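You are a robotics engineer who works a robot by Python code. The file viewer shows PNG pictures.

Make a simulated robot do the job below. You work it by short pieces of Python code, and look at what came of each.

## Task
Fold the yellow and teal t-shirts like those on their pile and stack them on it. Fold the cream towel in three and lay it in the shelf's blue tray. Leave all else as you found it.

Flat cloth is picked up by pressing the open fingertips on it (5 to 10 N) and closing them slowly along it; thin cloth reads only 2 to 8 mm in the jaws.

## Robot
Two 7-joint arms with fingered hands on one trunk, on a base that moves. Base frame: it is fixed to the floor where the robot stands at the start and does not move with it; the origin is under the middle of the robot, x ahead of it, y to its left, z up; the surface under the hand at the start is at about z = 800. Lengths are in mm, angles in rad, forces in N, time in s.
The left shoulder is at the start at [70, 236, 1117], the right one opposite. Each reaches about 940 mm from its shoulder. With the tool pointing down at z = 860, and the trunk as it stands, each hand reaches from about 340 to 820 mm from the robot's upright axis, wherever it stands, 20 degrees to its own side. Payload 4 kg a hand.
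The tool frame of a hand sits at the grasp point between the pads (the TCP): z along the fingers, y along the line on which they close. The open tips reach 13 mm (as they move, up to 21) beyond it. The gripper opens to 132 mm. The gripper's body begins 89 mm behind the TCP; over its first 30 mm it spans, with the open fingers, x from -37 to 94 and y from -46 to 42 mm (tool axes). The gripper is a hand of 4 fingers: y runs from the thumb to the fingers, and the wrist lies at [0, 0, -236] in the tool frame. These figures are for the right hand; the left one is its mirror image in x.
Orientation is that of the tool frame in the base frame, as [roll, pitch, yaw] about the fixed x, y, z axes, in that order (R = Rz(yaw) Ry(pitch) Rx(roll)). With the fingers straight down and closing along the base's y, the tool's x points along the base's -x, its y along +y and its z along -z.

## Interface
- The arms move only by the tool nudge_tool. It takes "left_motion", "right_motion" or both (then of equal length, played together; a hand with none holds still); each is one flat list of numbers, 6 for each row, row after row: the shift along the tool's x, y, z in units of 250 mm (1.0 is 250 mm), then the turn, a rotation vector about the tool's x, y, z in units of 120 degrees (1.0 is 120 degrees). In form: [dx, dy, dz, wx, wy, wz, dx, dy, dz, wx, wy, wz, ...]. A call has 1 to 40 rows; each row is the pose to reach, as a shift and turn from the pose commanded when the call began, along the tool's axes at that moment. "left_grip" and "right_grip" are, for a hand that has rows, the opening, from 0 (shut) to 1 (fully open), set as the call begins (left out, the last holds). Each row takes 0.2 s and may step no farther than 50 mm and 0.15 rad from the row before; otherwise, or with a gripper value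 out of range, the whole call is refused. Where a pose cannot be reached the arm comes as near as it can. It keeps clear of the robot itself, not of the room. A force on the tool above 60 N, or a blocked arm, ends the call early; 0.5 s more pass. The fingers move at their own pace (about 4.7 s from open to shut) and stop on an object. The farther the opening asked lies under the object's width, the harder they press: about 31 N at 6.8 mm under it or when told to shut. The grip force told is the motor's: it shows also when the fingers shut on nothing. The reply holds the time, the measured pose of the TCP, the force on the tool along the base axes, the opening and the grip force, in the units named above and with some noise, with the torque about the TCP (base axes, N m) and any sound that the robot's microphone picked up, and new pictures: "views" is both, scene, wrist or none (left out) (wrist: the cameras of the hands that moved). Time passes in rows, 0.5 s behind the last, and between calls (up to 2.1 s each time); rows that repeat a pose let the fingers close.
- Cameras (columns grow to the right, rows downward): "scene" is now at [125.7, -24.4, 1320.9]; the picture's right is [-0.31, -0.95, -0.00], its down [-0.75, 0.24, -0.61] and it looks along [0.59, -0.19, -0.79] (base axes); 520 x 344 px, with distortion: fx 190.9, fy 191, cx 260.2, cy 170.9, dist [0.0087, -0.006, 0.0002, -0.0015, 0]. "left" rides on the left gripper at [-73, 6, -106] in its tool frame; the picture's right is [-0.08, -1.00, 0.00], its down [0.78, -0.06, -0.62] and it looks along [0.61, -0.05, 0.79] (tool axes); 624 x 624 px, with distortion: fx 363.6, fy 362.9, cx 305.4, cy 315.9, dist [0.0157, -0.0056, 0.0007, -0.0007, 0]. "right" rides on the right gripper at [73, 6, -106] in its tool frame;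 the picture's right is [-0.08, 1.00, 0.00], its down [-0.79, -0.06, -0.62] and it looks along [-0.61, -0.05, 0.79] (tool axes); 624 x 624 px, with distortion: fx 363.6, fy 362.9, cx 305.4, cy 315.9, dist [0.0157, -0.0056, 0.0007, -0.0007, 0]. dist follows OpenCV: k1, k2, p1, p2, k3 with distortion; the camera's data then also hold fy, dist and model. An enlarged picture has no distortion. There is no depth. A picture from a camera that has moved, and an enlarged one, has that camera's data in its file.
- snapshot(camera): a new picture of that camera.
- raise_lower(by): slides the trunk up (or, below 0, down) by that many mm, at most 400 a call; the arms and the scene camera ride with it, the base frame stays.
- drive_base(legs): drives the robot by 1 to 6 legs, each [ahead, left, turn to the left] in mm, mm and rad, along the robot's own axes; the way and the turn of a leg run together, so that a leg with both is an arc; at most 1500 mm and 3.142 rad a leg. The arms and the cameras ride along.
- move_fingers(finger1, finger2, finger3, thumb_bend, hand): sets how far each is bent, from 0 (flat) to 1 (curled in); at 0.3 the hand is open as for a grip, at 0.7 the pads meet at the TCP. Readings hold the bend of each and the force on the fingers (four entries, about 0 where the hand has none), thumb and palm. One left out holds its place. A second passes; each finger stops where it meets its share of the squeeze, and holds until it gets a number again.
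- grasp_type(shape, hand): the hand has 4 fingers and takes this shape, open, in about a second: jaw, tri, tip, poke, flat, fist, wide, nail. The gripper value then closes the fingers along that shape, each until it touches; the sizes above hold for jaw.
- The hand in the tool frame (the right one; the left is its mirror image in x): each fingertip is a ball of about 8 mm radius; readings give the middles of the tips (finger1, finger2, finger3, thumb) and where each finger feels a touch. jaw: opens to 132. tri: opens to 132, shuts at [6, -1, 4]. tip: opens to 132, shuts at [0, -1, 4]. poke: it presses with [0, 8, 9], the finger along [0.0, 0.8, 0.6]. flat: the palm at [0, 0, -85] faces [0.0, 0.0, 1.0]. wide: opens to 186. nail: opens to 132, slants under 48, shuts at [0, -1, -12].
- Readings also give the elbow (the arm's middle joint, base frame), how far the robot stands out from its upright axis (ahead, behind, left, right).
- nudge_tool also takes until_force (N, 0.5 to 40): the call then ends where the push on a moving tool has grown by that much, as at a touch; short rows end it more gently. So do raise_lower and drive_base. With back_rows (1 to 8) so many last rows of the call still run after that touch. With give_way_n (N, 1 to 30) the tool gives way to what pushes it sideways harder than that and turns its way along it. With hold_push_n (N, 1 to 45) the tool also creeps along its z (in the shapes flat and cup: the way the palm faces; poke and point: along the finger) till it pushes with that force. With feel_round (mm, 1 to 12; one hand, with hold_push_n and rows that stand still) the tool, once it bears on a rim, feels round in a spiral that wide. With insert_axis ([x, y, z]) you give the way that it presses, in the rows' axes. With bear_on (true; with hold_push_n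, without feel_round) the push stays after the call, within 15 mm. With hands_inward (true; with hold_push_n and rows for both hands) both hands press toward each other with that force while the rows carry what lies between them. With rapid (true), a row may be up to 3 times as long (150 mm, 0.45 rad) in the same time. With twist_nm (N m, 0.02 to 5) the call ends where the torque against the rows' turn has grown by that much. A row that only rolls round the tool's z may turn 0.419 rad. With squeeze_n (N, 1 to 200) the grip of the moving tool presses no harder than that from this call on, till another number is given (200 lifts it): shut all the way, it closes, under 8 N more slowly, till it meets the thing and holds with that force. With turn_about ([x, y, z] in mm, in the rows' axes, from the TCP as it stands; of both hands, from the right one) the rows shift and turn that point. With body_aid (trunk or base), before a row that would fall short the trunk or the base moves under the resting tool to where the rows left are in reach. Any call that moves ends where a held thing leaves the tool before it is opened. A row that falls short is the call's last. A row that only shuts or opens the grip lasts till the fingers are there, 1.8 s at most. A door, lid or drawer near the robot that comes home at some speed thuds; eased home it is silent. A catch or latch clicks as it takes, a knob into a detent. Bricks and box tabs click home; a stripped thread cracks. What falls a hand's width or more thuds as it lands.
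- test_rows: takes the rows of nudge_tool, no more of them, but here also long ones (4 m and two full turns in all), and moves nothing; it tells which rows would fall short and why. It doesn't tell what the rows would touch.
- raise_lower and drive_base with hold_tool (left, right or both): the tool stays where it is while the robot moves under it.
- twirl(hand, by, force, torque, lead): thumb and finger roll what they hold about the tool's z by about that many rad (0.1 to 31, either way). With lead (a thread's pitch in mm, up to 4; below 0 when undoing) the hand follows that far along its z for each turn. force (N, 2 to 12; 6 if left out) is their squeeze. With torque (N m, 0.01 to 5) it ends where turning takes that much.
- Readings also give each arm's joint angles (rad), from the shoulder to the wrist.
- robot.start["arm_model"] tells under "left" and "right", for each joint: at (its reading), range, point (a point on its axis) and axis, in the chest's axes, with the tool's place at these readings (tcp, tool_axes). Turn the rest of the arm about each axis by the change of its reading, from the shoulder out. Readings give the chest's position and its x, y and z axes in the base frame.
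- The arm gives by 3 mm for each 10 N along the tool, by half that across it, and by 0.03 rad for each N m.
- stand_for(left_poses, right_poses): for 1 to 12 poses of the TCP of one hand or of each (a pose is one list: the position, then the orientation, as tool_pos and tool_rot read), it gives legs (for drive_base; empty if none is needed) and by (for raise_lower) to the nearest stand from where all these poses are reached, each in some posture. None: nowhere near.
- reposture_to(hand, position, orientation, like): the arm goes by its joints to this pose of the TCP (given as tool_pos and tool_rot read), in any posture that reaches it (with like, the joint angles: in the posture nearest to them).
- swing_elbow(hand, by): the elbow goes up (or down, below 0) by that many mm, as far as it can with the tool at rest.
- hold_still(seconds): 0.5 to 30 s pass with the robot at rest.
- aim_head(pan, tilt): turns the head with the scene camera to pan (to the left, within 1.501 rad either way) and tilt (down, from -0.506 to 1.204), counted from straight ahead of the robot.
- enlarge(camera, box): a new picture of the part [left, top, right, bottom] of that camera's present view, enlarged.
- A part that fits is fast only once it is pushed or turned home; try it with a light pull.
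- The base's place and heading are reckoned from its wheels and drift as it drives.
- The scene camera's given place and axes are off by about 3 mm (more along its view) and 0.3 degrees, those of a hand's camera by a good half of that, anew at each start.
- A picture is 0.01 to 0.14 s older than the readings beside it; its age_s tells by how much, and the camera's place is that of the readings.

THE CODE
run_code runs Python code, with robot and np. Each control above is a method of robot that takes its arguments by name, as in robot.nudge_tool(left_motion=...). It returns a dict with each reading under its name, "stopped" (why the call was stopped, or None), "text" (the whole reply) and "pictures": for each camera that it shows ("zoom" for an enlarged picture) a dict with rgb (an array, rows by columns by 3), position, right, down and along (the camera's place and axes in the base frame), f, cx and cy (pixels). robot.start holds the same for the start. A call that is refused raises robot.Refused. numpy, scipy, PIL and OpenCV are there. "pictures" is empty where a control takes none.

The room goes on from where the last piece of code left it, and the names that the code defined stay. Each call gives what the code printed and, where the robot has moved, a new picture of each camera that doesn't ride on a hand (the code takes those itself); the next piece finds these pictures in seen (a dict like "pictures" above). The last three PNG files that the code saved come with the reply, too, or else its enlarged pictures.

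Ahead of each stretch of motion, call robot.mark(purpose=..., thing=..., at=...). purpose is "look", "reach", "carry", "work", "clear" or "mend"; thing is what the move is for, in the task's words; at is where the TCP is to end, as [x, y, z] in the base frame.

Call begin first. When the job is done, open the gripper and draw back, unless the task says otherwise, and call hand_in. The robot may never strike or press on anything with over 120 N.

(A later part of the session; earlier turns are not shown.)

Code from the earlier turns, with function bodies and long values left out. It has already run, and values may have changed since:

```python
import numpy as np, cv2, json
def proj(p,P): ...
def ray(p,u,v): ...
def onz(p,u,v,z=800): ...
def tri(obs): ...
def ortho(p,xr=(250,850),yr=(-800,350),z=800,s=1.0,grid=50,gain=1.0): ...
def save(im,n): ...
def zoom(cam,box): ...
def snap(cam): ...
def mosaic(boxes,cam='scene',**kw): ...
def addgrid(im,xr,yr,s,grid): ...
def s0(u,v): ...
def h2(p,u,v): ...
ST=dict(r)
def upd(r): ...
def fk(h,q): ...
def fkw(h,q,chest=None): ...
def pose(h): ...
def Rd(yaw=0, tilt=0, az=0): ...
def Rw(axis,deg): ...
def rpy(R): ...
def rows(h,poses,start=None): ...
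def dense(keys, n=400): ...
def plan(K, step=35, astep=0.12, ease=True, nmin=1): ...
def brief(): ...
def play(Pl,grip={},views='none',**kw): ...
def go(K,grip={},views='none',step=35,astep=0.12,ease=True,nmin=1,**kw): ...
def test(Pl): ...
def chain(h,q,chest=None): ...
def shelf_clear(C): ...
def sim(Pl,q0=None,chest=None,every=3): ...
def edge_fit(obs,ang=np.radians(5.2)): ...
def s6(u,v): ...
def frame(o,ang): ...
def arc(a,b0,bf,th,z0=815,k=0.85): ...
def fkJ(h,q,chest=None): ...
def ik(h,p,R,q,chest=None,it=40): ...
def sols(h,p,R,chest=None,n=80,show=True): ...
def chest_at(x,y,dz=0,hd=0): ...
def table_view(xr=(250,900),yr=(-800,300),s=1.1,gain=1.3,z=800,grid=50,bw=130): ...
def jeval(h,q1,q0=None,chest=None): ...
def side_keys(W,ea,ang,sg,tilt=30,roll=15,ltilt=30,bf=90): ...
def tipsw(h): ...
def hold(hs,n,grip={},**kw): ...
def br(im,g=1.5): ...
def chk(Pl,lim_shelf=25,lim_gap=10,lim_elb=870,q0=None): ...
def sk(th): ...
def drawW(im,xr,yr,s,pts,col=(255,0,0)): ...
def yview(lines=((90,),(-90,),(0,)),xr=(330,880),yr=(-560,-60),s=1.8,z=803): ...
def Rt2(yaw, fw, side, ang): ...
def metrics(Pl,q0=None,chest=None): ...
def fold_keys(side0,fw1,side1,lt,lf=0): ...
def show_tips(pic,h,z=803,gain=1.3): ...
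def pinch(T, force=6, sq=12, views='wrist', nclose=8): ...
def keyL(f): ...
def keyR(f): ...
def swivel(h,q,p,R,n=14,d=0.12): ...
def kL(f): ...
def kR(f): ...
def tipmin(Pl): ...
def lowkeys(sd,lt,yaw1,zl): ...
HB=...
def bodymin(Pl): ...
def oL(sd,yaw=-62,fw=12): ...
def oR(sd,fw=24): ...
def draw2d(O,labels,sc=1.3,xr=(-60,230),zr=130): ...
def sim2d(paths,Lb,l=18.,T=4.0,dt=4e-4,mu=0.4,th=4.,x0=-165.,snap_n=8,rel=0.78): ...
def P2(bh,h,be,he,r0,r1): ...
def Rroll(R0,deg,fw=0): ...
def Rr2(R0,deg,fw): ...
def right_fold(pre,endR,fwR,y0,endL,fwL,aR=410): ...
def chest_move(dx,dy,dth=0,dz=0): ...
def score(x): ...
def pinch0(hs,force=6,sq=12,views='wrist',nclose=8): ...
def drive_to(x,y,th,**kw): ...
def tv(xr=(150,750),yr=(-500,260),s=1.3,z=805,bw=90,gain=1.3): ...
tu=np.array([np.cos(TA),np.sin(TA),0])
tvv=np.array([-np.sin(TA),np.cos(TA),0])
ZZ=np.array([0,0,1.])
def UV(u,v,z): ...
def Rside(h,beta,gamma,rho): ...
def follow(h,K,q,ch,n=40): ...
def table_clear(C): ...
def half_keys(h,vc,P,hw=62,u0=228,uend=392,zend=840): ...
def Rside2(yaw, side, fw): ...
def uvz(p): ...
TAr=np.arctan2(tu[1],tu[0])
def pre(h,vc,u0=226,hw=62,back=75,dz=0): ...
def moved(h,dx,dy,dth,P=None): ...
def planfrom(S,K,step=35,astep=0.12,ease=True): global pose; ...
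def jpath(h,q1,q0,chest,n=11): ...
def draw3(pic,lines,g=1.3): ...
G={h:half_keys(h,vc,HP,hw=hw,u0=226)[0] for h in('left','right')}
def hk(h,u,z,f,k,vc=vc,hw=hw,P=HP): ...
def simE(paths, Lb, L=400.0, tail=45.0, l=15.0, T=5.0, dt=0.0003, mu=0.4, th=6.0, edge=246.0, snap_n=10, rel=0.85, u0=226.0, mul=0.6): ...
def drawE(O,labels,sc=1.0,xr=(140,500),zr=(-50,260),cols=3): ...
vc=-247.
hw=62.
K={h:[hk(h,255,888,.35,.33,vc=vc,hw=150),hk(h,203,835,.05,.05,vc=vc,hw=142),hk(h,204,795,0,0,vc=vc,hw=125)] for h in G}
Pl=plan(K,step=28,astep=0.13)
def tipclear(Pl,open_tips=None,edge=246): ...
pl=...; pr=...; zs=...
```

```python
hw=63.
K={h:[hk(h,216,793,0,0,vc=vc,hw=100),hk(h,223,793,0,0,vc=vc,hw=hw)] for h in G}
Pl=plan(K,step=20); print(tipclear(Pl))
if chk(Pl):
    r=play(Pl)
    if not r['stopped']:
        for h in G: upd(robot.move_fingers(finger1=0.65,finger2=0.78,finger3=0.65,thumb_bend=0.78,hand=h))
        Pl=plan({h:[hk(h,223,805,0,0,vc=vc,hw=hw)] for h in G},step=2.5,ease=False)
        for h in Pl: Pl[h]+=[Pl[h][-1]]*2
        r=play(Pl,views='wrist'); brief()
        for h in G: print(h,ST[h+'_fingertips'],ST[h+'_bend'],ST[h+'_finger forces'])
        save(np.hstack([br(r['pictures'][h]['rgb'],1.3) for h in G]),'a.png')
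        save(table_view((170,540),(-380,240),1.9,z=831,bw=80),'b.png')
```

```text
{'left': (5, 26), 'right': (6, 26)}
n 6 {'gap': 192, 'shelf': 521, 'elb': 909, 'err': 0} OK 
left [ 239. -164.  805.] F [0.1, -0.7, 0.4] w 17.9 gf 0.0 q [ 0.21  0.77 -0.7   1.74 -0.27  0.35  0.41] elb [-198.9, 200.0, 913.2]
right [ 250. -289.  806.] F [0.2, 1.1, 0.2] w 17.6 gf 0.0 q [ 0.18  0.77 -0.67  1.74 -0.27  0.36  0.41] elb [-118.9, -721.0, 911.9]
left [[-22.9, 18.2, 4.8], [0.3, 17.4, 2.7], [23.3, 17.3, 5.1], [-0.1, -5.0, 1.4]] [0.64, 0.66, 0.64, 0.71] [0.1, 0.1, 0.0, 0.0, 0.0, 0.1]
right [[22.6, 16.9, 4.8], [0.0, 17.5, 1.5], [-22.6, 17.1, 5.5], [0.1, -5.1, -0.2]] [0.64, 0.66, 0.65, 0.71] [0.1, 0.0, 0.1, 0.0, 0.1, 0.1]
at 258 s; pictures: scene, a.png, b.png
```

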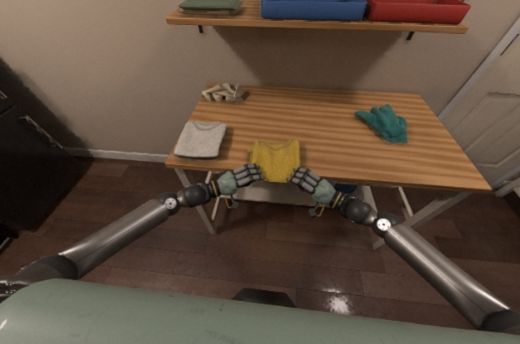

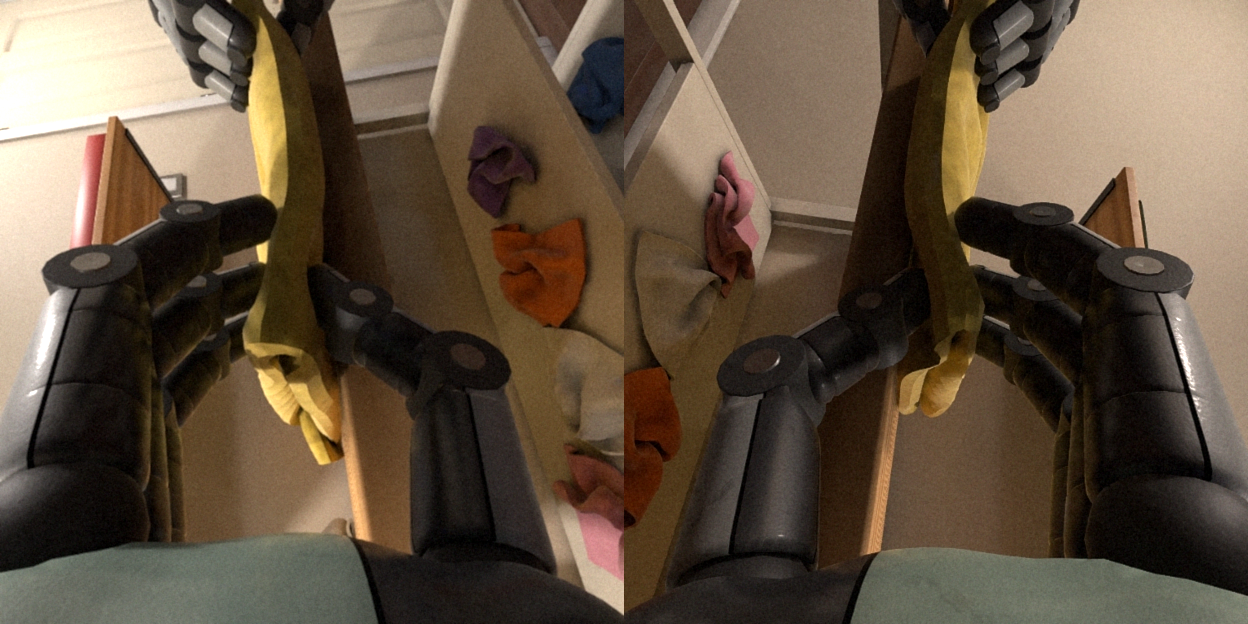

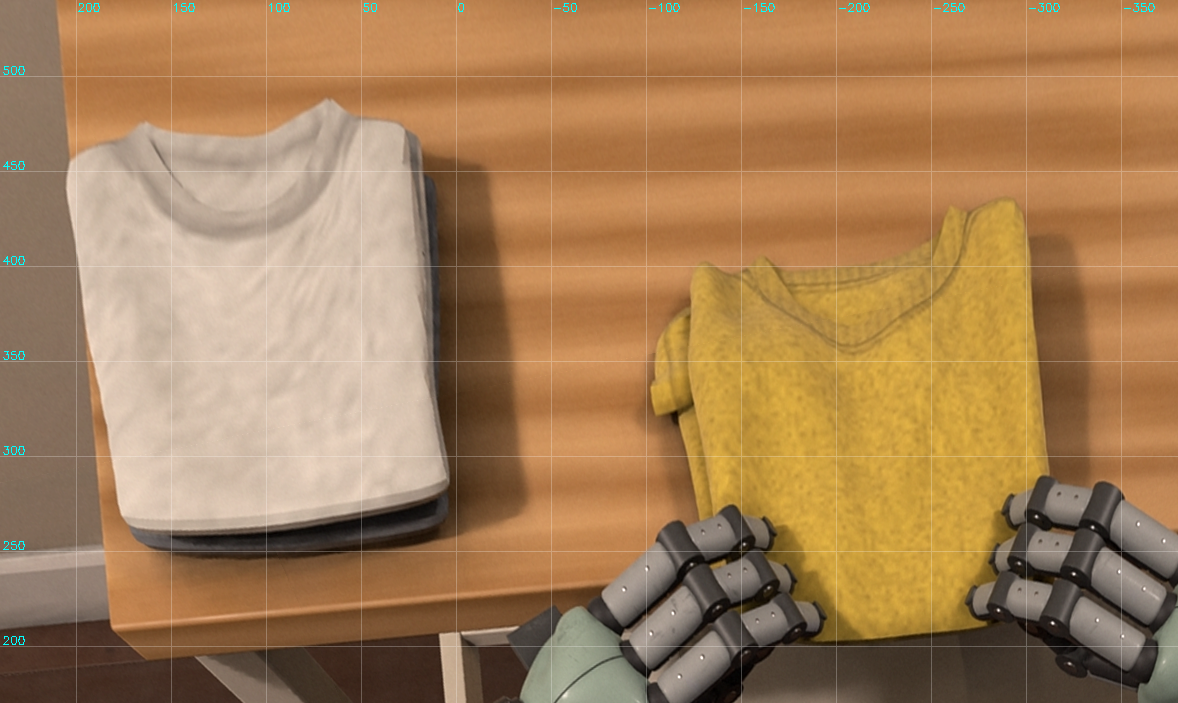

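```python
up=[(223,805,0),(228,850,10),(262,920,28),(325,985,42),(380,1015,45)]
cand={'A':[(430,1010,45),(430,965,40),(395,920,30),(345,868,15),(300,820,3)],
      'B':[(420,1010,45),(415,965,40),(375,925,30),(330,875,15),(300,820,3)],
      'C':[(400,1000,30),(400,950,28),(365,910,20),(330,865,10),(300,820,3)]}
PP=[];LB=[];LL=[]
for Lb in (35,50,65):
    for k,v in cand.items(): PP.append(up+v); LB.append(Lb); LL.append('%s %d'%(k,Lb))
O=simE(PP,LB,L=190,tail=15,dt=2.5e-4,edge=-500,u0=223,snap_n=20,T=6,mu=0.7)
print(O[8:,:,0,:].round().transpose(1,0,2)[:,:9].reshape(9,-1))
save(drawE(O[8:],LL,xr=(240,560),zr=(-10,230)),'a.png')
```

```text
[[424.  19. 442.  -1. 442.  -0. 442.  -0. 442.  -0. 442.  -0. 442.  -0.
  442.  -0. 442.  -0.]
 [418.  19. 432.  -1. 432.  -0. 432.  -0. 432.  -0. 432.  -0. 432.  -0.
  432.  -0. 432.  -0.]
 [407.  10. 411.  -0. 411.  -0. 411.  -0. 411.  -0. 411.  -0. 411.  -0.
  411.  -0. 411.  -0.]
 [437.  21. 455.  -1. 455.  -0. 455.  -0. 455.  -1. 455.  -1. 455.  -1.
  489.   1. 488.  -0.]
 [430.  21. 444.  -1. 444.  -0. 444.  -1. 444.  -1. 444.  -1. 444.  -1.
  447.  -0. 488.  -0.]
 [421.  13. 431.  -0. 431.  -0. 431.  -0. 431.  -1. 431.  -1. 431.  -1.
  431.  -0. 431.  -0.]
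 [454.  23. 473.  -0. 474.  -1. 474.  -1. 474.  -1. 474.  -1. 513.   6.
  489.  -0. 488.  -0.]
 [447.  23. 462.  -0. 462.  -0. 462.  -1. 462.  -1. 462.  -1. 497.   3.
  489.  -0. 488.  -0.]
 [441.  17. 453.  -1. 453.  -1. 453.  -1. 453.  -1. 453.  -1. 455.  -1.
  489.  -0. 488.  -0.]]
at 258 s; pictures: a.png
```

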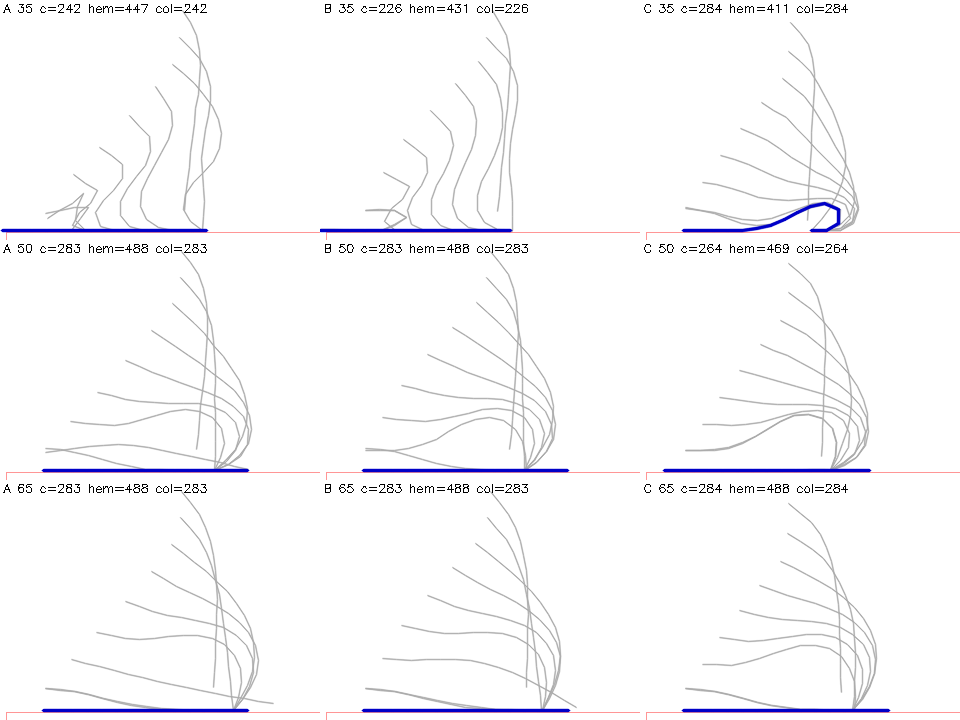

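```python
up=[(223,805,0),(228,850,10),(262,920,30),(345,985,55),(470,1015,70)]
cand={'A':[(492,1010,72),(470,982,68),(430,962,58),(388,930,46),(345,882,28),(300,820,3)],
      'B':[(500,1010,72),(470,978,68),(425,950,58),(380,912,46),(338,866,28),(300,820,3)],
      'C':[(505,1005,72),(460,975,68),(412,950,58),(368,912,46),(330,866,28),(300,820,3)]}
PP=[];LB=[];LL=[]
for Lb in (35,50,65):
    for k,v in cand.items(): PP.append(up+v); LB.append(Lb); LL.append('%s %d'%(k,Lb))
O=simE(PP,LB,L=190,tail=15,dt=2.5e-4,edge=-500,u0=223,snap_n=25,T=7,mu=0.7)
print(O[10:21,:,0,0].round().T)
save(drawE(O[10:],LL,xr=(240,560),zr=(-10,230)),'a.png')
print('cabinet',onz(snap('scene'),88,168,0),onz(snap('scene'),0,235,0))
```

```text
[[496. 491. 491. 491. 491. 491. 491. 491. 491. 488. 487.]
 [503. 499. 499. 499. 499. 499. 499. 499. 499. 488. 487.]
 [507. 506. 506. 506. 506. 503. 502. 499. 495. 488. 488.]
 [500. 496. 496. 496. 496. 496. 496. 496. 496. 489. 488.]
 [507. 504. 504. 504. 504. 504. 504. 504. 501. 489. 488.]
 [510. 509. 509. 509. 509. 509. 507. 502. 497. 489. 488.]
 [506. 501. 501. 501. 501. 501. 501. 506. 503. 489. 488.]
 [514. 508. 516. 516. 516. 516. 517. 512. 502. 489. 488.]
 [517. 514. 514. 514. 514. 514. 512. 504. 498. 489. 488.]]
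cabinet [ 618.54258342 1515.86889413    0.        ] [-5.25949080e+01  1.68852801e+03  2.27373675e-13]
at 258 s; pictures: a.png
```

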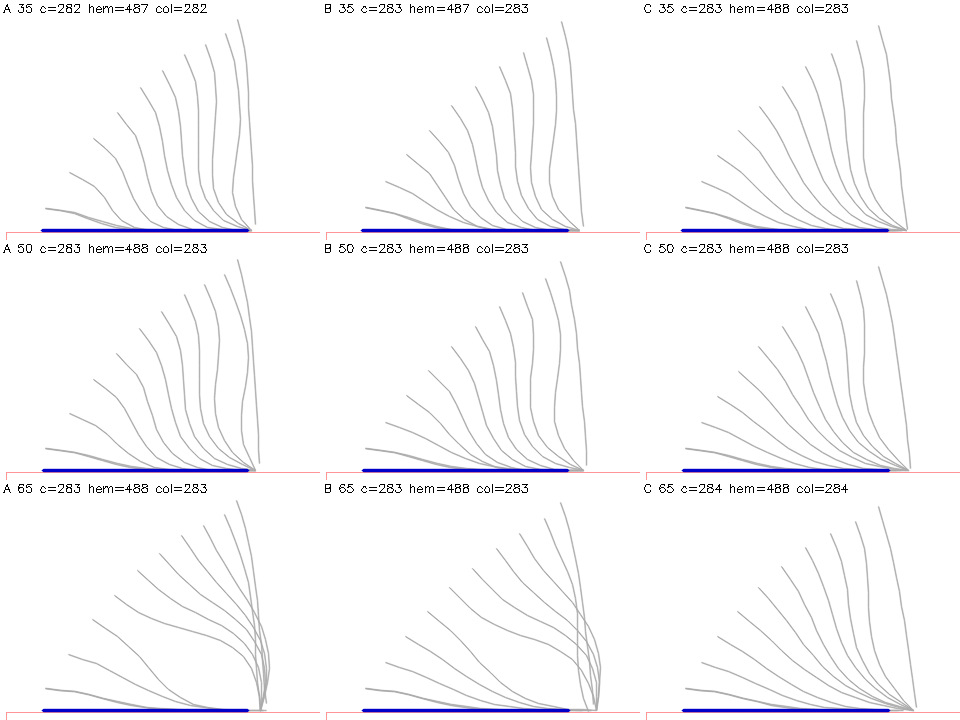

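```python
def sk(h,u,z,beta,gamma,rho,vc,hw=63,yaw=0):
    sg=1 if h=='right' else -1; Q=Rw(ZZ,yaw) if abs(yaw)>1e-6 else np.eye(3)
    return (UV(u,vc,z)-sg*hw*(Q@tvv),Q@Rside(h,beta,gamma,rho))
UP=[(228,850,29,-4,3),(262,920,27,-8,26),(335,992,25,-11,52),(405,1052,24,-12,70)]
PlU=plan({h:[sk(h,*k,vc) for k in UP] for h in G},step=26,astep=0.11); qU=sim(PlU,every=5)
bt2=UV(-240,0,0); bx,by,bh=ST['robot x, y, heading']; D2=(bt2[0]-bx,bt2[1]-by,0); ch2=chest_move(*D2)
S={h:moved(h,*D2,P=PlU[h][-1]) for h in G}; print([uvz(S[h][0]) for h in G])
vp=66.
DN=[(492,1046,24,-12,72),(455,1004,24,-13,68),(410,976,24,-16,58),(368,940,24,-22,45),(330,895,25,-30,26),(300,853,25,-37,2)]
PlD=planfrom(S,{h:[sk(h,*k,vp,yaw=1) for k in DN] for h in G},step=22,astep=0.1); qD=sim(PlD,qU,ch2); print(tipmin(PlD),bodymin(PlD))
```

```text
0 gap 192 | l err 0 shelf 508 elb [-197.  201.  913.] q [ 0.2  0.8 -0.7  1.7 -0.3  0.3  0.5] | r err 0 shelf 509 elb [-118. -721.  914.] q [ 0.2  0.8 -0.7  1.7 -0.3  0.4  0.5]
5 gap 194 | l err 0 shelf 427 elb [-165.  211.  932.] q [ 0.3  0.8 -0.5  1.9 -0.5  0.2  1.2] | r err 0 shelf 427 elb [ -83. -724.  933.] q [ 0.3  0.8 -0.5  1.9 -0.5  0.2  1.2]
10 gap 196 | l err 0 shelf 309 elb [-71. 187. 967.] q [ 0.7  0.7 -0.5  1.7 -0.9  0.2  1.8] | r err 0 shelf 309 elb [   7. -684.  967.] q [ 0.7  0.7 -0.5  1.7 -0.9  0.2  1.8]
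15 gap 197 | l err 0 shelf 216 elb [   3.  153. 1023.] q [ 1.   0.5 -0.5  1.3 -1.   0.2  2.1] | r err 0 shelf 216 elb [  74. -638. 1023.] q [ 1.   0.5 -0.5  1.3 -1.   0.2  2. ]
[array([ 491.2,   59.1, 1052. ]), array([ 491.2,  -66.9, 1052. ])]
0 gap 197 | l err 0 shelf 136 elb [  64.  407. 1024.] q [ 1.   0.5 -0.5  1.3 -1.   0.2  2. ] | r err 0 shelf 136 elb [ 140. -382. 1022.] q [ 1.   0.5 -0.5  1.3 -1.   0.2  2. ]
3 gap 197 | l err 0 shelf 144 elb [  45.  433. 1028.] q [ 1.   0.6 -0.5  1.3 -1.1  0.3  2. ] | r err 0 shelf 139 elb [ 149. -349. 1015.] q [ 1.   0.4 -0.6  1.3 -1.   0.1  2.1]
6 gap 196 | l err 0 shelf 203 elb [  3. 451. 994.] q [ 0.8  0.7 -0.5  1.5 -1.   0.3  2. ] | r err 0 shelf 199 elb [ 117. -374.  978.] q [ 0.8  0.5 -0.6  1.5 -0.9  0.1  2. ]
9 gap 192 | l err 0 shelf 262 elb [-40. 475. 985.] q [ 0.7  0.8 -0.5  1.7 -1.   0.2  1.8] | r err 0 shelf 258 elb [  90. -404.  965.] q [ 0.7  0.6 -0.6  1.7 -0.9 -0.   1.9]
12 gap 185 | l err 0 shelf 311 elb [-67. 492. 990.] q [ 0.6  0.9 -0.5  1.8 -0.9  0.1  1.6] | r err 0 shelf 307 elb [  77. -424.  966.] q [ 0.7  0.6 -0.7  1.8 -0.9 -0.1  1.7]
15 gap 176 | l err 0 shelf 349 elb [-81. 502. 997.] q [ 0.6  0.9 -0.6  1.9 -0.9  0.1  1.4] | r err 0 shelf 345 elb [  71. -434.  969.] q [ 0.7  0.7 -0.8  1.9 -0.9 -0.2  1.5]
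18 gap 169 | l err 0 shelf 375 elb [ -86.  507. 1002.] q [ 0.6  1.  -0.6  2.  -0.9 -0.   1.1] | r err 0 shelf 370 elb [  72. -438.  973.] q [ 0.7  0.7 -0.8  1.9 -0.9 -0.2  1.2]
20 gap 166 | l err 0 shelf 382 elb [ -87.  508. 1003.] q [ 0.6  1.  -0.6  2.  -0.9 -0.   1.1] | r err 0 shelf 375 elb [  72. -439.  974.] q [ 0.7  0.7 -0.9  1.9 -0.9 -0.3  1.2]
{'left': 840, 'right': 841} {'left': 833, 'right': 833}
at 258 s; pictures: none, as the robot has not moved
```

```python
robot.mark(purpose='carry',thing='folded yellow t-shirt onto the pile',at=UV(300,vp+63,853).tolist())
if chk(PlU):
    r=play(PlU,views='wrist'); brief()
    pl,pr=r['pictures']['left'],r['pictures']['right']
    save(np.hstack([br(pl['rgb'],1.3),br(pr['rgb'],1.3)]),'a.png')
    zs=zoom('scene',[230,75,335,165]); save(br(zs['rgb'],1.4),'b.png')
    for h in G: print(h,ST[h+'_fingertips'])
```

```text
n 16 {'gap': 192, 'shelf': 216, 'elb': 913, 'err': 0} OK 
left [ 420. -145. 1052.] F [0.3, -1.1, 0.0] w 17.6 gf 0.1 q [ 0.99  0.54 -0.53  1.34 -1.02  0.2   2.07] elb [-1.0, 157.0, 1019.9]
right [ 433. -270. 1050.] F [0.1, 1.3, 0.2] w 17.2 gf 0.0 q [ 0.99  0.54 -0.52  1.33 -1.04  0.19  2.06] elb [73.8, -640.2, 1022.2]
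left [[-23.0, 17.1, 4.7], [-0.1, 17.5, 2.7], [23.3, 17.3, 5.1], [-0.1, -5.0, 1.4]]
right [[22.6, 16.9, 4.8], [-0.6, 17.0, 2.8], [-22.6, 17.1, 5.5], [0.1, -5.1, -0.2]]
at 263 s; pictures: scene, a.png, b.png
```

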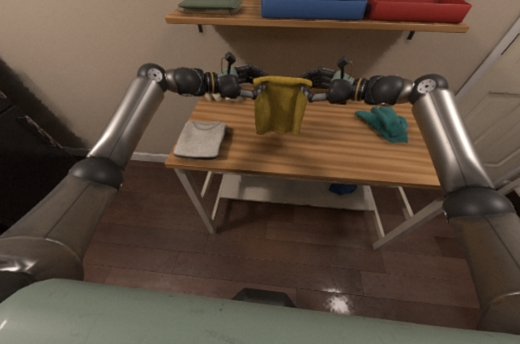

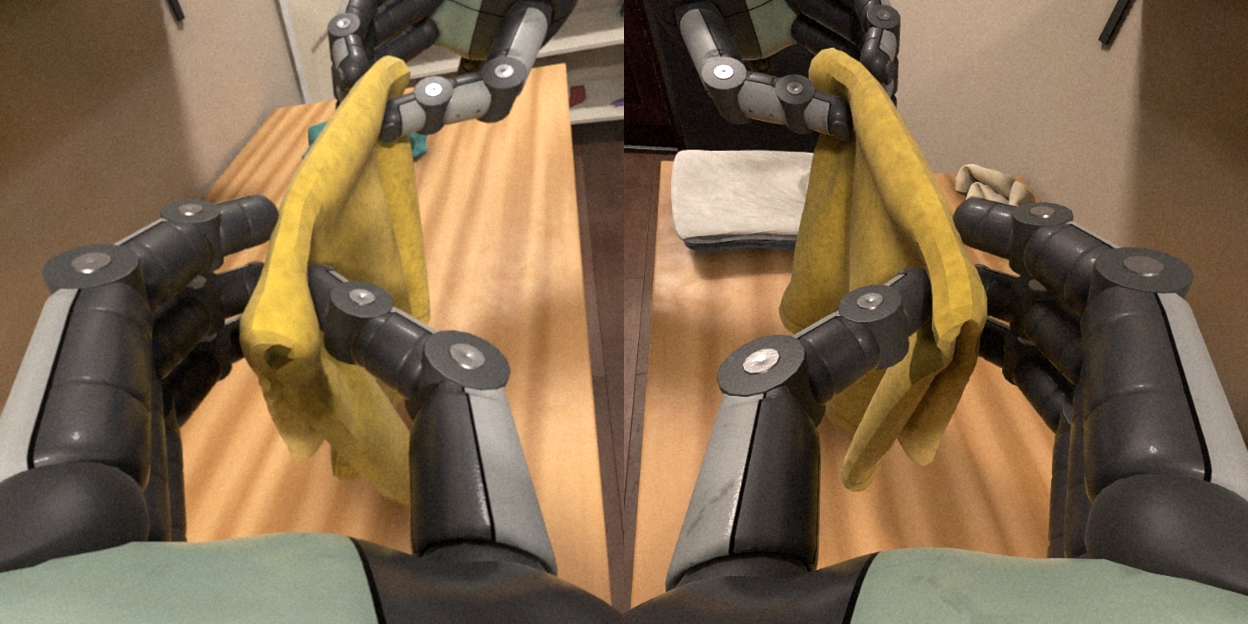

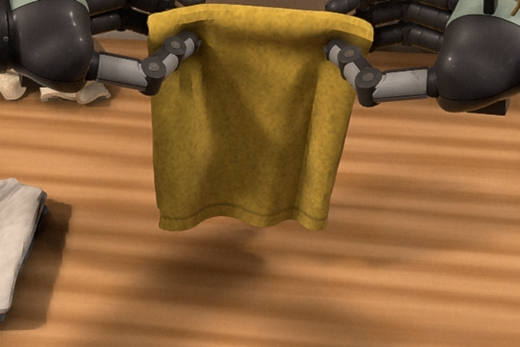

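```python
for nm,obs in [('hemL',[(pr,163,330),(zs,163,229)]),('hemR',[(pl,428,320),(zs,325,229),(pr,228,488)])]:
    t=tri(obs); print(nm,uvz(t[0]),np.round(t[1],1))
# shoulder corners: only one view each, assume their v
for nm,pic,a,v in [('shL',pl,(303,460),-165),('shR',pr,(302,463),-330)]:
    d=ray(pic,*a); o=pic['position']
    for z in (900,885,870): X=o+d*(z-o[2])/d[2]; print(nm,uvz(X))
```

```text
hemL [ 373.6 -173.9  863.7] [8.8 8.8]
hemR [ 392.6 -326.5  864.3] [6.9 6.7 1.9]
shL [ 443.6 -161.3  900. ]
shL [ 449.4 -164.5  885. ]
shL [ 455.2 -167.7  870. ]
shR [ 438.8 -331.8  900. ]
shR [ 444.1 -328.7  885. ]
shR [ 449.5 -325.7  870. ]
at 263 s; pictures: none, as the robot has not moved
```

```python
bt2=UV(-232,20,0)
r=drive_to(bt2[0],bt2[1],TAr)
if not r['stopped']:
    print([uvz(pose(h)[0]) for h in G])
    save(table_view((220,540),(-60,260),2.5,z=831,bw=70),'b.png')
    pl,pr=snap('left'),snap('right'); save(np.hstack([br(pl['rgb'],1.3),br(pr['rgb'],1.3)]),'a.png')
```

```text
drive [ 93.95 263.22   0.  ] None [-230.3, 0.4, 0.102] []
[array([ 500. ,   88.4, 1052.6]), array([ 501.7,  -37.1, 1050.5])]
at 267 s; pictures: scene, b.png, a.png
```

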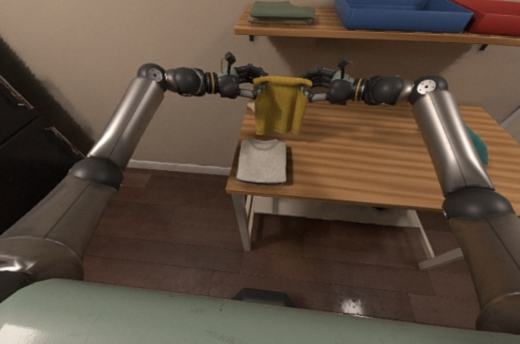

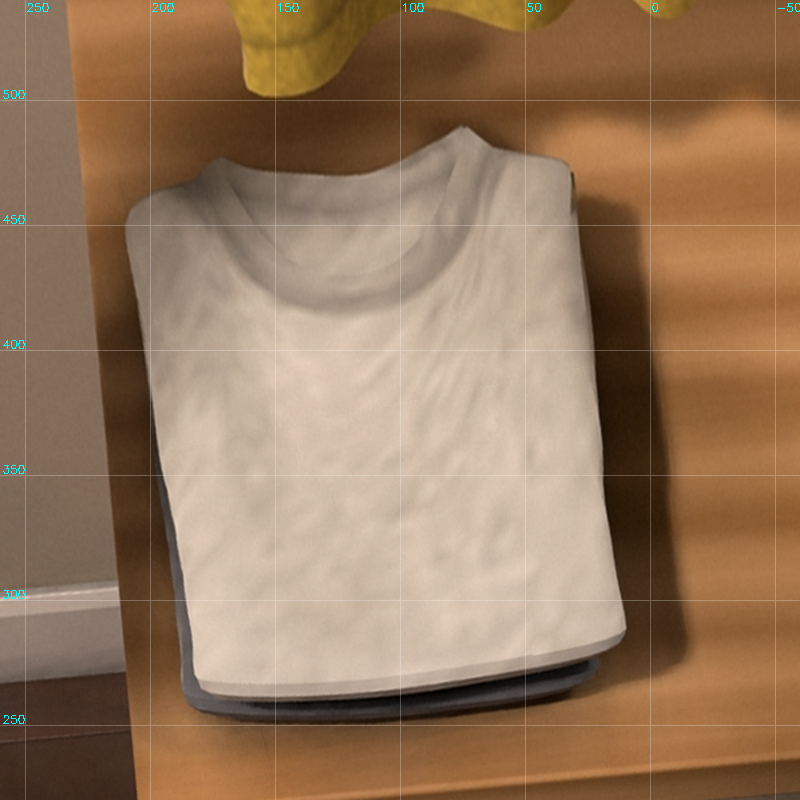

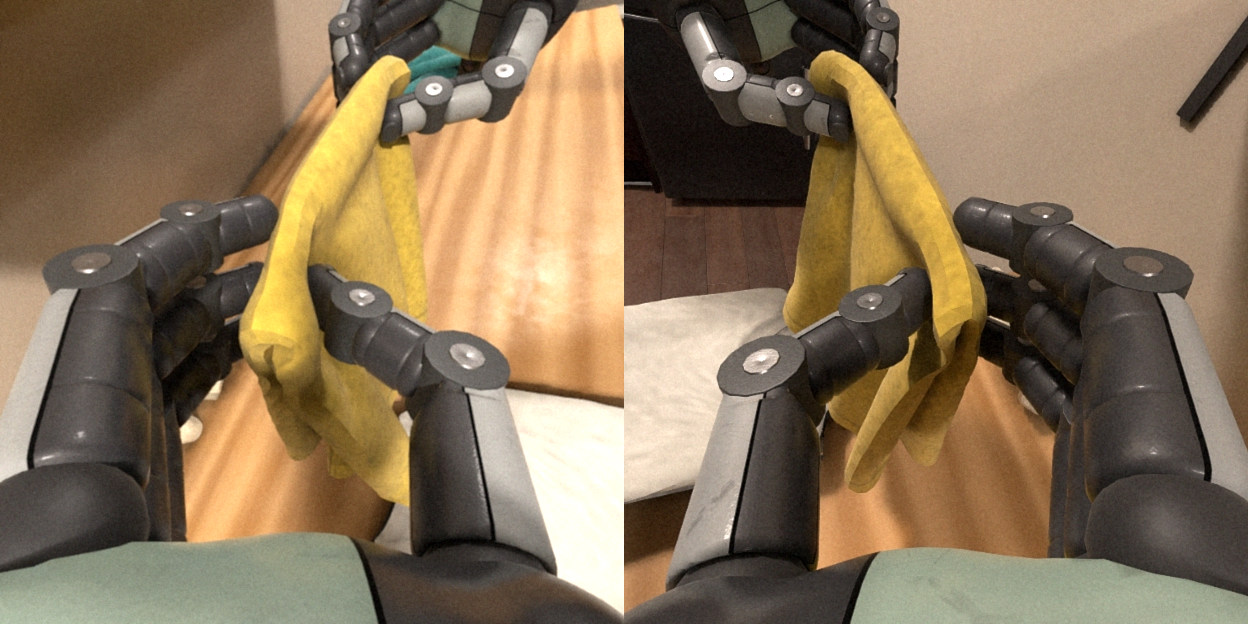

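```python
DN1=[(518,1034,24,-12,76,76),(488,1014,24,-12,76,76),(438,1000,24,-14,68,74),(392,974,24,-18,55,73)]
Pl=plan({h:[sk(h,*k,yaw=1.8) for k in DN1] for h in G},step=17,astep=0.1)
if chk(Pl):
    r=play(Pl,views='wrist'); brief()
    pl,pr=r['pictures']['left'],r['pictures']['right']
    save(np.hstack([br(pl['rgb'],1.3),br(pr['rgb'],1.3)]),'a.png')
    zs=zoom('scene',[215,105,320,195]); save(br(zs['rgb'],1.4),'b.png')
```

```text
n 14 {'gap': 192, 'shelf': 119, 'elb': 965, 'err': 0} OK 
left [376. 171. 974.] F [0.2, -0.8, 0.2] w 17.6 gf 0.0 q [ 0.62  0.79 -0.41  1.79 -0.96  0.14  1.92] elb [-39.1, 497.0, 977.0]
right [391.  46. 974.] F [0.3, 0.8, 0.7] w 17.2 gf 0.0 q [ 0.72  0.62 -0.53  1.76 -0.96  0.01  1.92] elb [89.0, -391.0, 963.0]
at 270 s; pictures: scene, a.png, b.png
```

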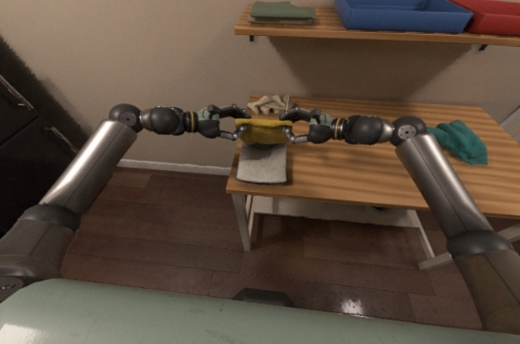

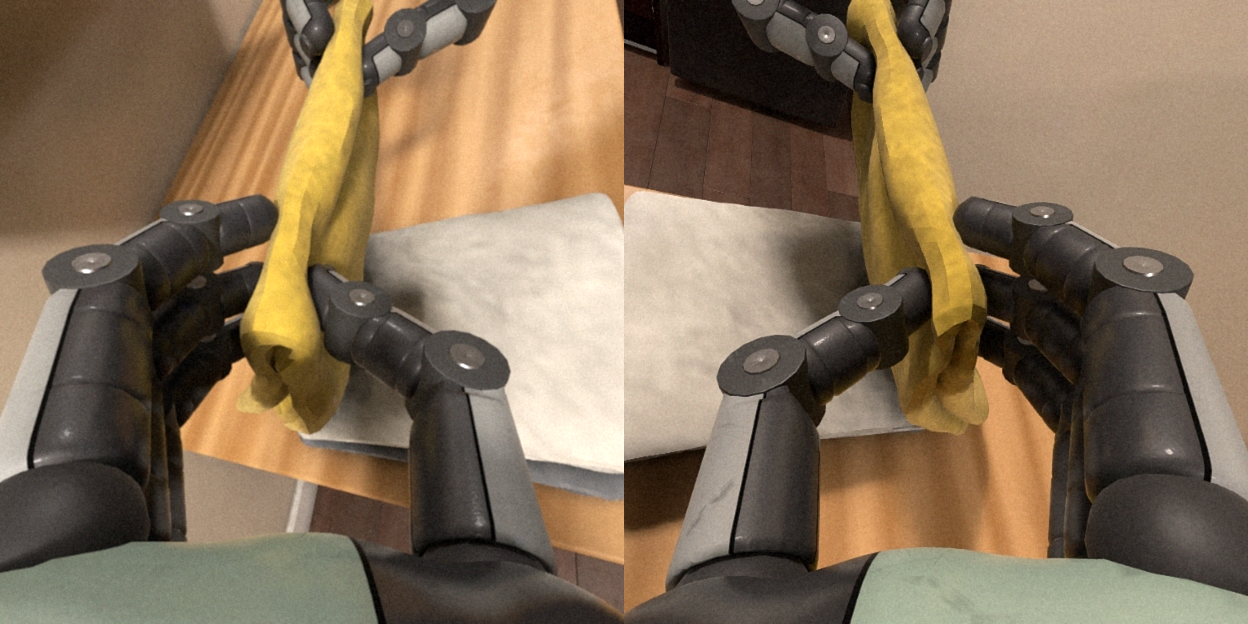

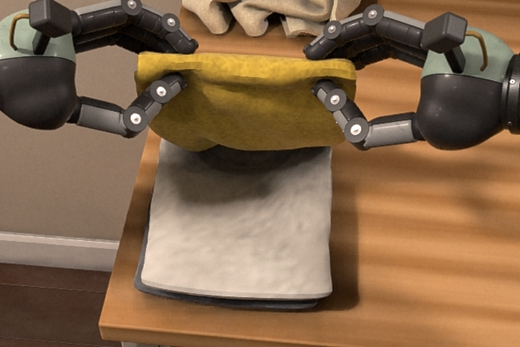

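```python
DN2=[(357,940,24,-23,43,72),(326,897,25,-30,24,71),(301,856,25,-37,2,70)]
Pl=plan({h:[sk(h,*k,yaw=1.8) for k in DN2] for h in G},step=17,astep=0.1); print(tipmin(Pl),bodymin(Pl))
if chk(Pl):
    r=play(Pl,views='wrist'); brief()
    pl,pr=r['pictures']['left'],r['pictures']['right']
    save(np.hstack([br(pl['rgb'],1.2),br(pr['rgb'],1.2)]),'a.png')
    save(table_view((220,540),(-60,260),2.5,z=845,bw=70),'b.png')
```

```text
{'left': 844, 'right': 844} {'left': 836, 'right': 836}
n 13 {'gap': 166, 'shelf': 260, 'elb': 963, 'err': 0} OK 
left [285. 159. 856.] F [0.4, -0.6, 0.5] w 17.6 gf 0.0 q [ 0.52  0.94 -0.61  2.04 -0.93 -0.11  1.1 ] elb [-81.1, 525.8, 990.0]
right [302.  35. 856.] F [0.4, 0.7, 0.4] w 17.2 gf 0.0 q [ 0.69  0.76 -0.8   2.   -0.94 -0.24  1.14] elb [66.2, -428.9, 974.0]
at 273 s; pictures: scene, a.png, b.png
```

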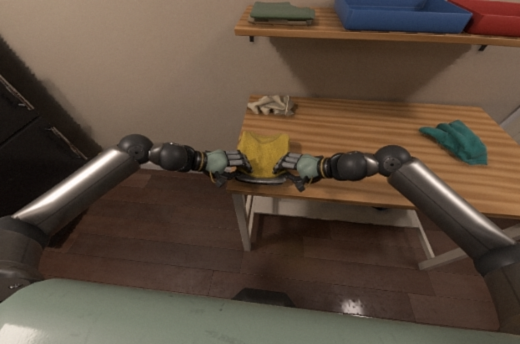

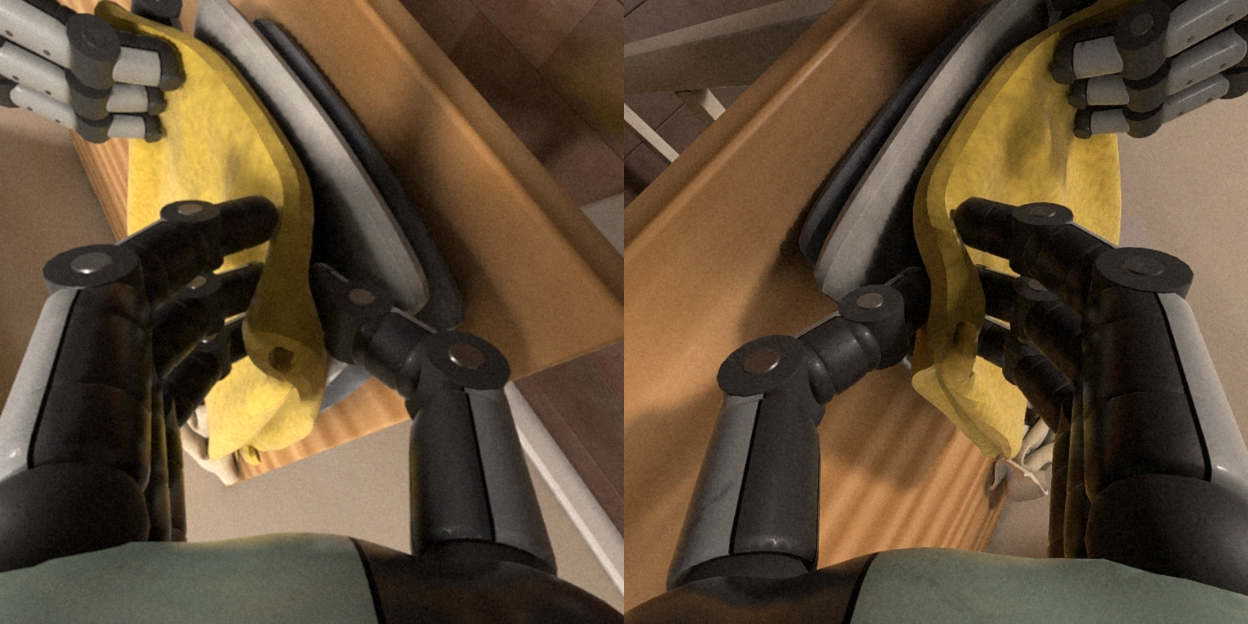

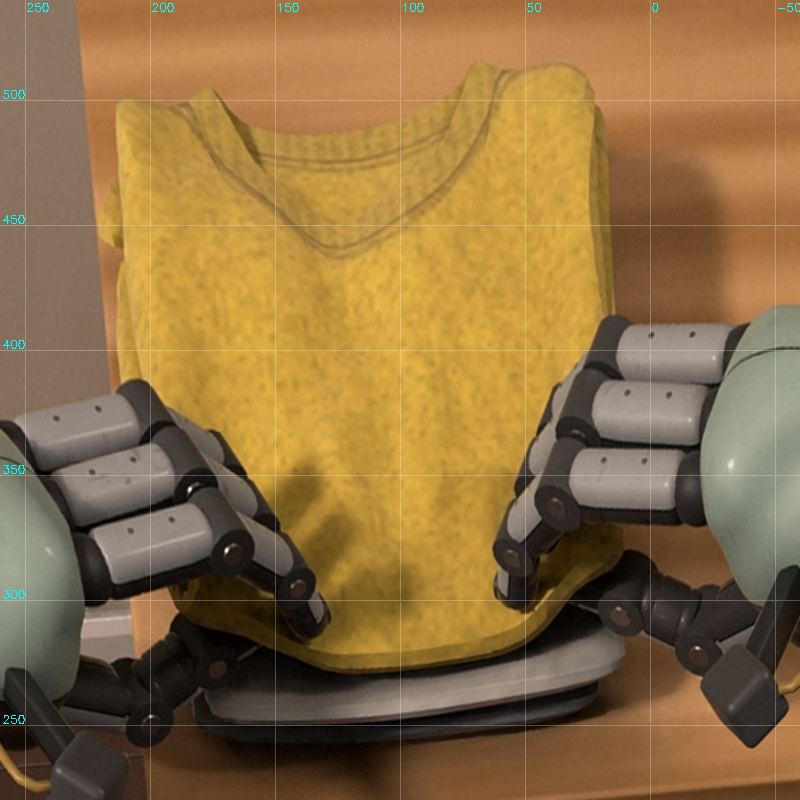

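```python
robot.mark(purpose='clear',thing='folded yellow t-shirt',at=UV(270,70+150,900).tolist())
for h in G: upd(robot.move_fingers(finger1=0.5,finger2=0.5,finger3=0.5,thumb_bend=0.70,hand=h))
K={h:[sk(h,296,855,25,-37,0,70,hw=85,yaw=1.8),sk(h,288,857,25,-37,0,70,hw=115,yaw=1.8),sk(h,265,905,25,-40,0,70,hw=150,yaw=1.8)] for h in G}
Pl=plan(K,step=17,astep=0.1); print(tipmin(Pl),bodymin(Pl))
if chk(Pl):
    r=play(Pl,views='wrist'); brief()
    pl,pr=r['pictures']['left'],r['pictures']['right']
    save(np.hstack([br(pl['rgb'],1.1),br(pr['rgb'],1.1)]),'a.png')
    save(table_view((220,540),(-60,260),2.5,z=848,bw=70),'b.png')
```

```text
{'left': 838, 'right': 837} {'left': 836, 'right': 836}
n 10 {'gap': 180, 'shelf': 373, 'elb': 976, 'err': 0} OK 
left [241. 242. 905.] F [0.2, -0.8, 0.4] w 40.6 gf 0.0 q [ 0.48  1.26 -0.48  2.17 -0.93  0.12  1.18] elb [-137.9, 577.0, 1073.1]
right [276. -55. 904.] F [0.4, 0.4, 0.2] w 41.0 gf 0.1 q [ 0.68  1.03 -0.66  2.17 -1.03 -0.05  1.24] elb [29.0, -497.0, 1029.1]
at 278 s; pictures: scene, a.png, b.png
```

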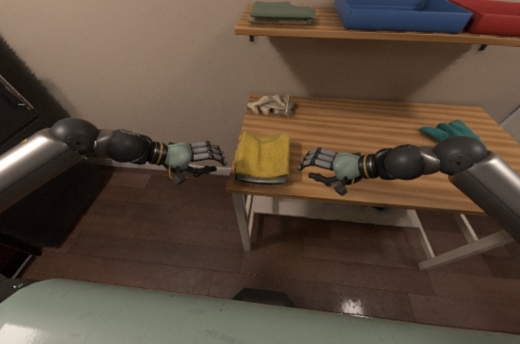

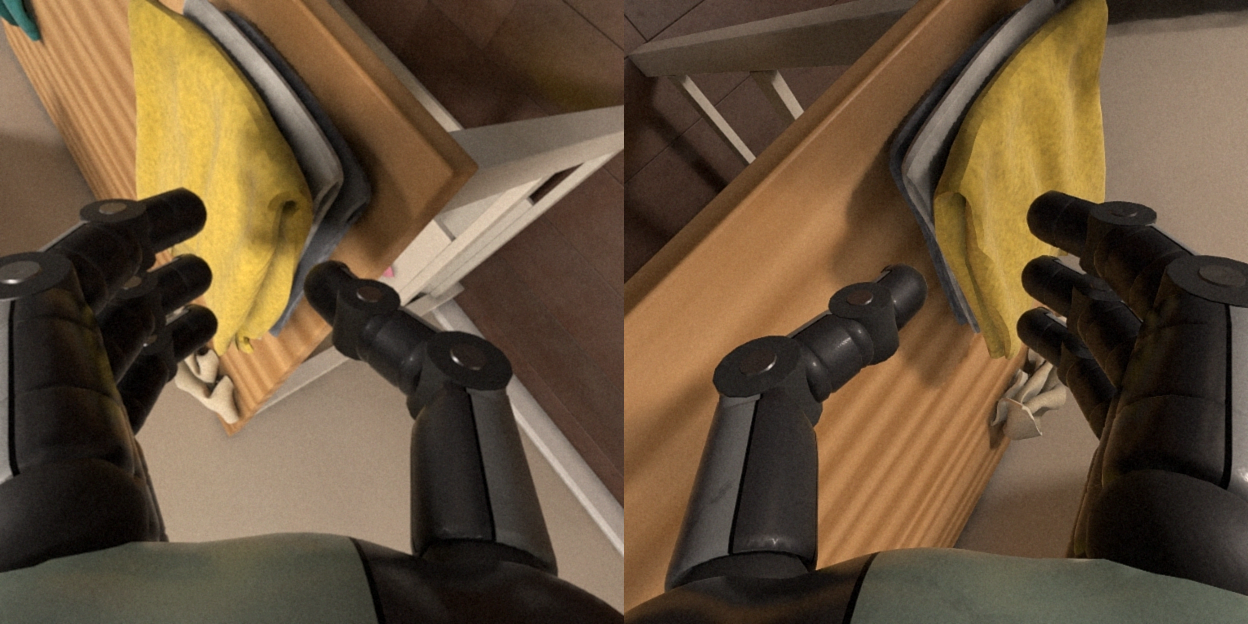

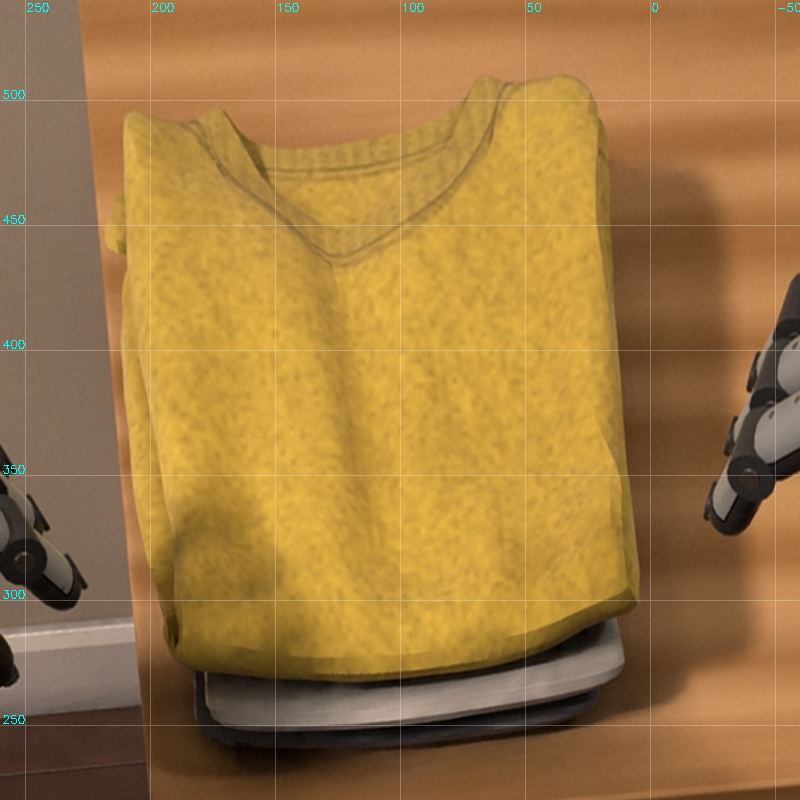

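```python
zt=zoom('scene',[410,108,500,172]); save(br(zt['rgb'],1.8),'a.png')
save(table_view((450,850),(-900,-480),2.2,gain=1.8,z=812,bw=70),'b.png')
```

```text
at 278 s; pictures: a.png, b.png
```

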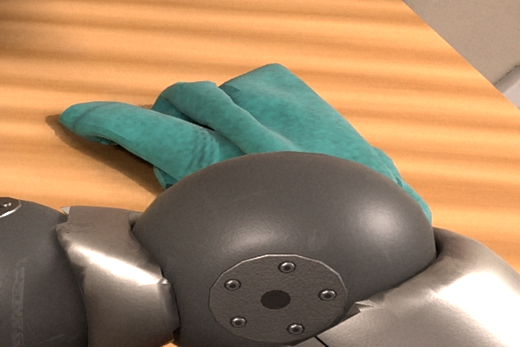

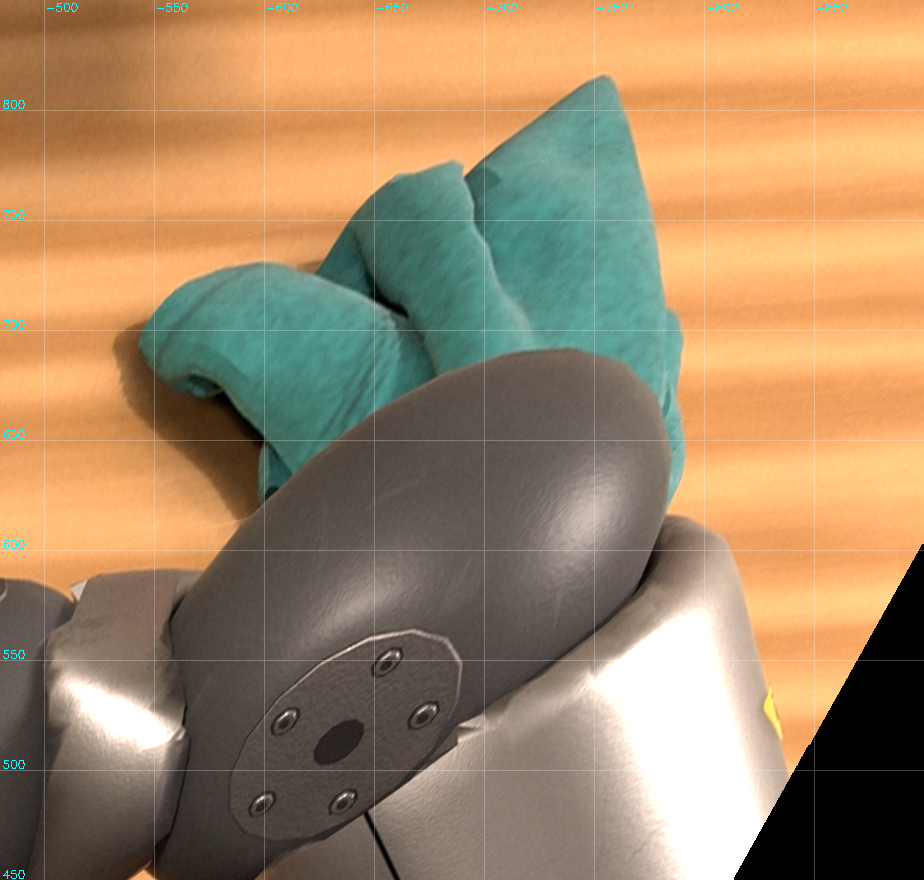

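```python
robot.mark(purpose='reach',thing='teal t-shirt',at=[540,-700,900])
K={h:[sk(h,275,965,35,-50,0,25,hw=205)] for h in G}
K={'left':[sk('left',270,935,27,-43,0,70,hw=160),sk('left',275,975,35,-50,0,25,hw=210)],'right':[sk('right',270,935,27,-43,0,62,hw=160),sk('right',275,975,35,-50,0,25,hw=210)]}
Pl=plan(K,step=35,astep=0.12); print(tipmin(Pl),bodymin(Pl))
if chk(Pl):
    r=play(Pl); brief()
    bt3=UV(-200,-660,0)
    r=drive_to(bt3[0],bt3[1],TAr)
    save(table_view((450,850),(-900,-480),2.2,gain=1.6,z=812,bw=60),'b.png')
```

```text
{'left': 901, 'right': 900} {'left': 904, 'right': 904}
n 6 {'gap': 342, 'shelf': 346, 'elb': 1037, 'err': 0} OK 
left [252. 260. 976.] F [0.1, -0.5, 0.2] w 40.6 gf 0.1 q [ 0.93  1.19 -0.6   2.2  -1.3   0.07  1.52] elb [-85.9, 570.9, 1102.0]
right [ 291. -159.  976.] F [0.0, 0.7, 0.4] w 41.0 gf 0.1 q [ 0.97  1.22 -0.65  2.21 -1.27  0.08  1.54] elb [16.1, -530.9, 1110.0]
drive [ 2.5490e+01 -6.8143e+02 -1.0000e-02] None [-143.9, -683.1, 0.085] []
at 284 s; pictures: scene, b.png
```

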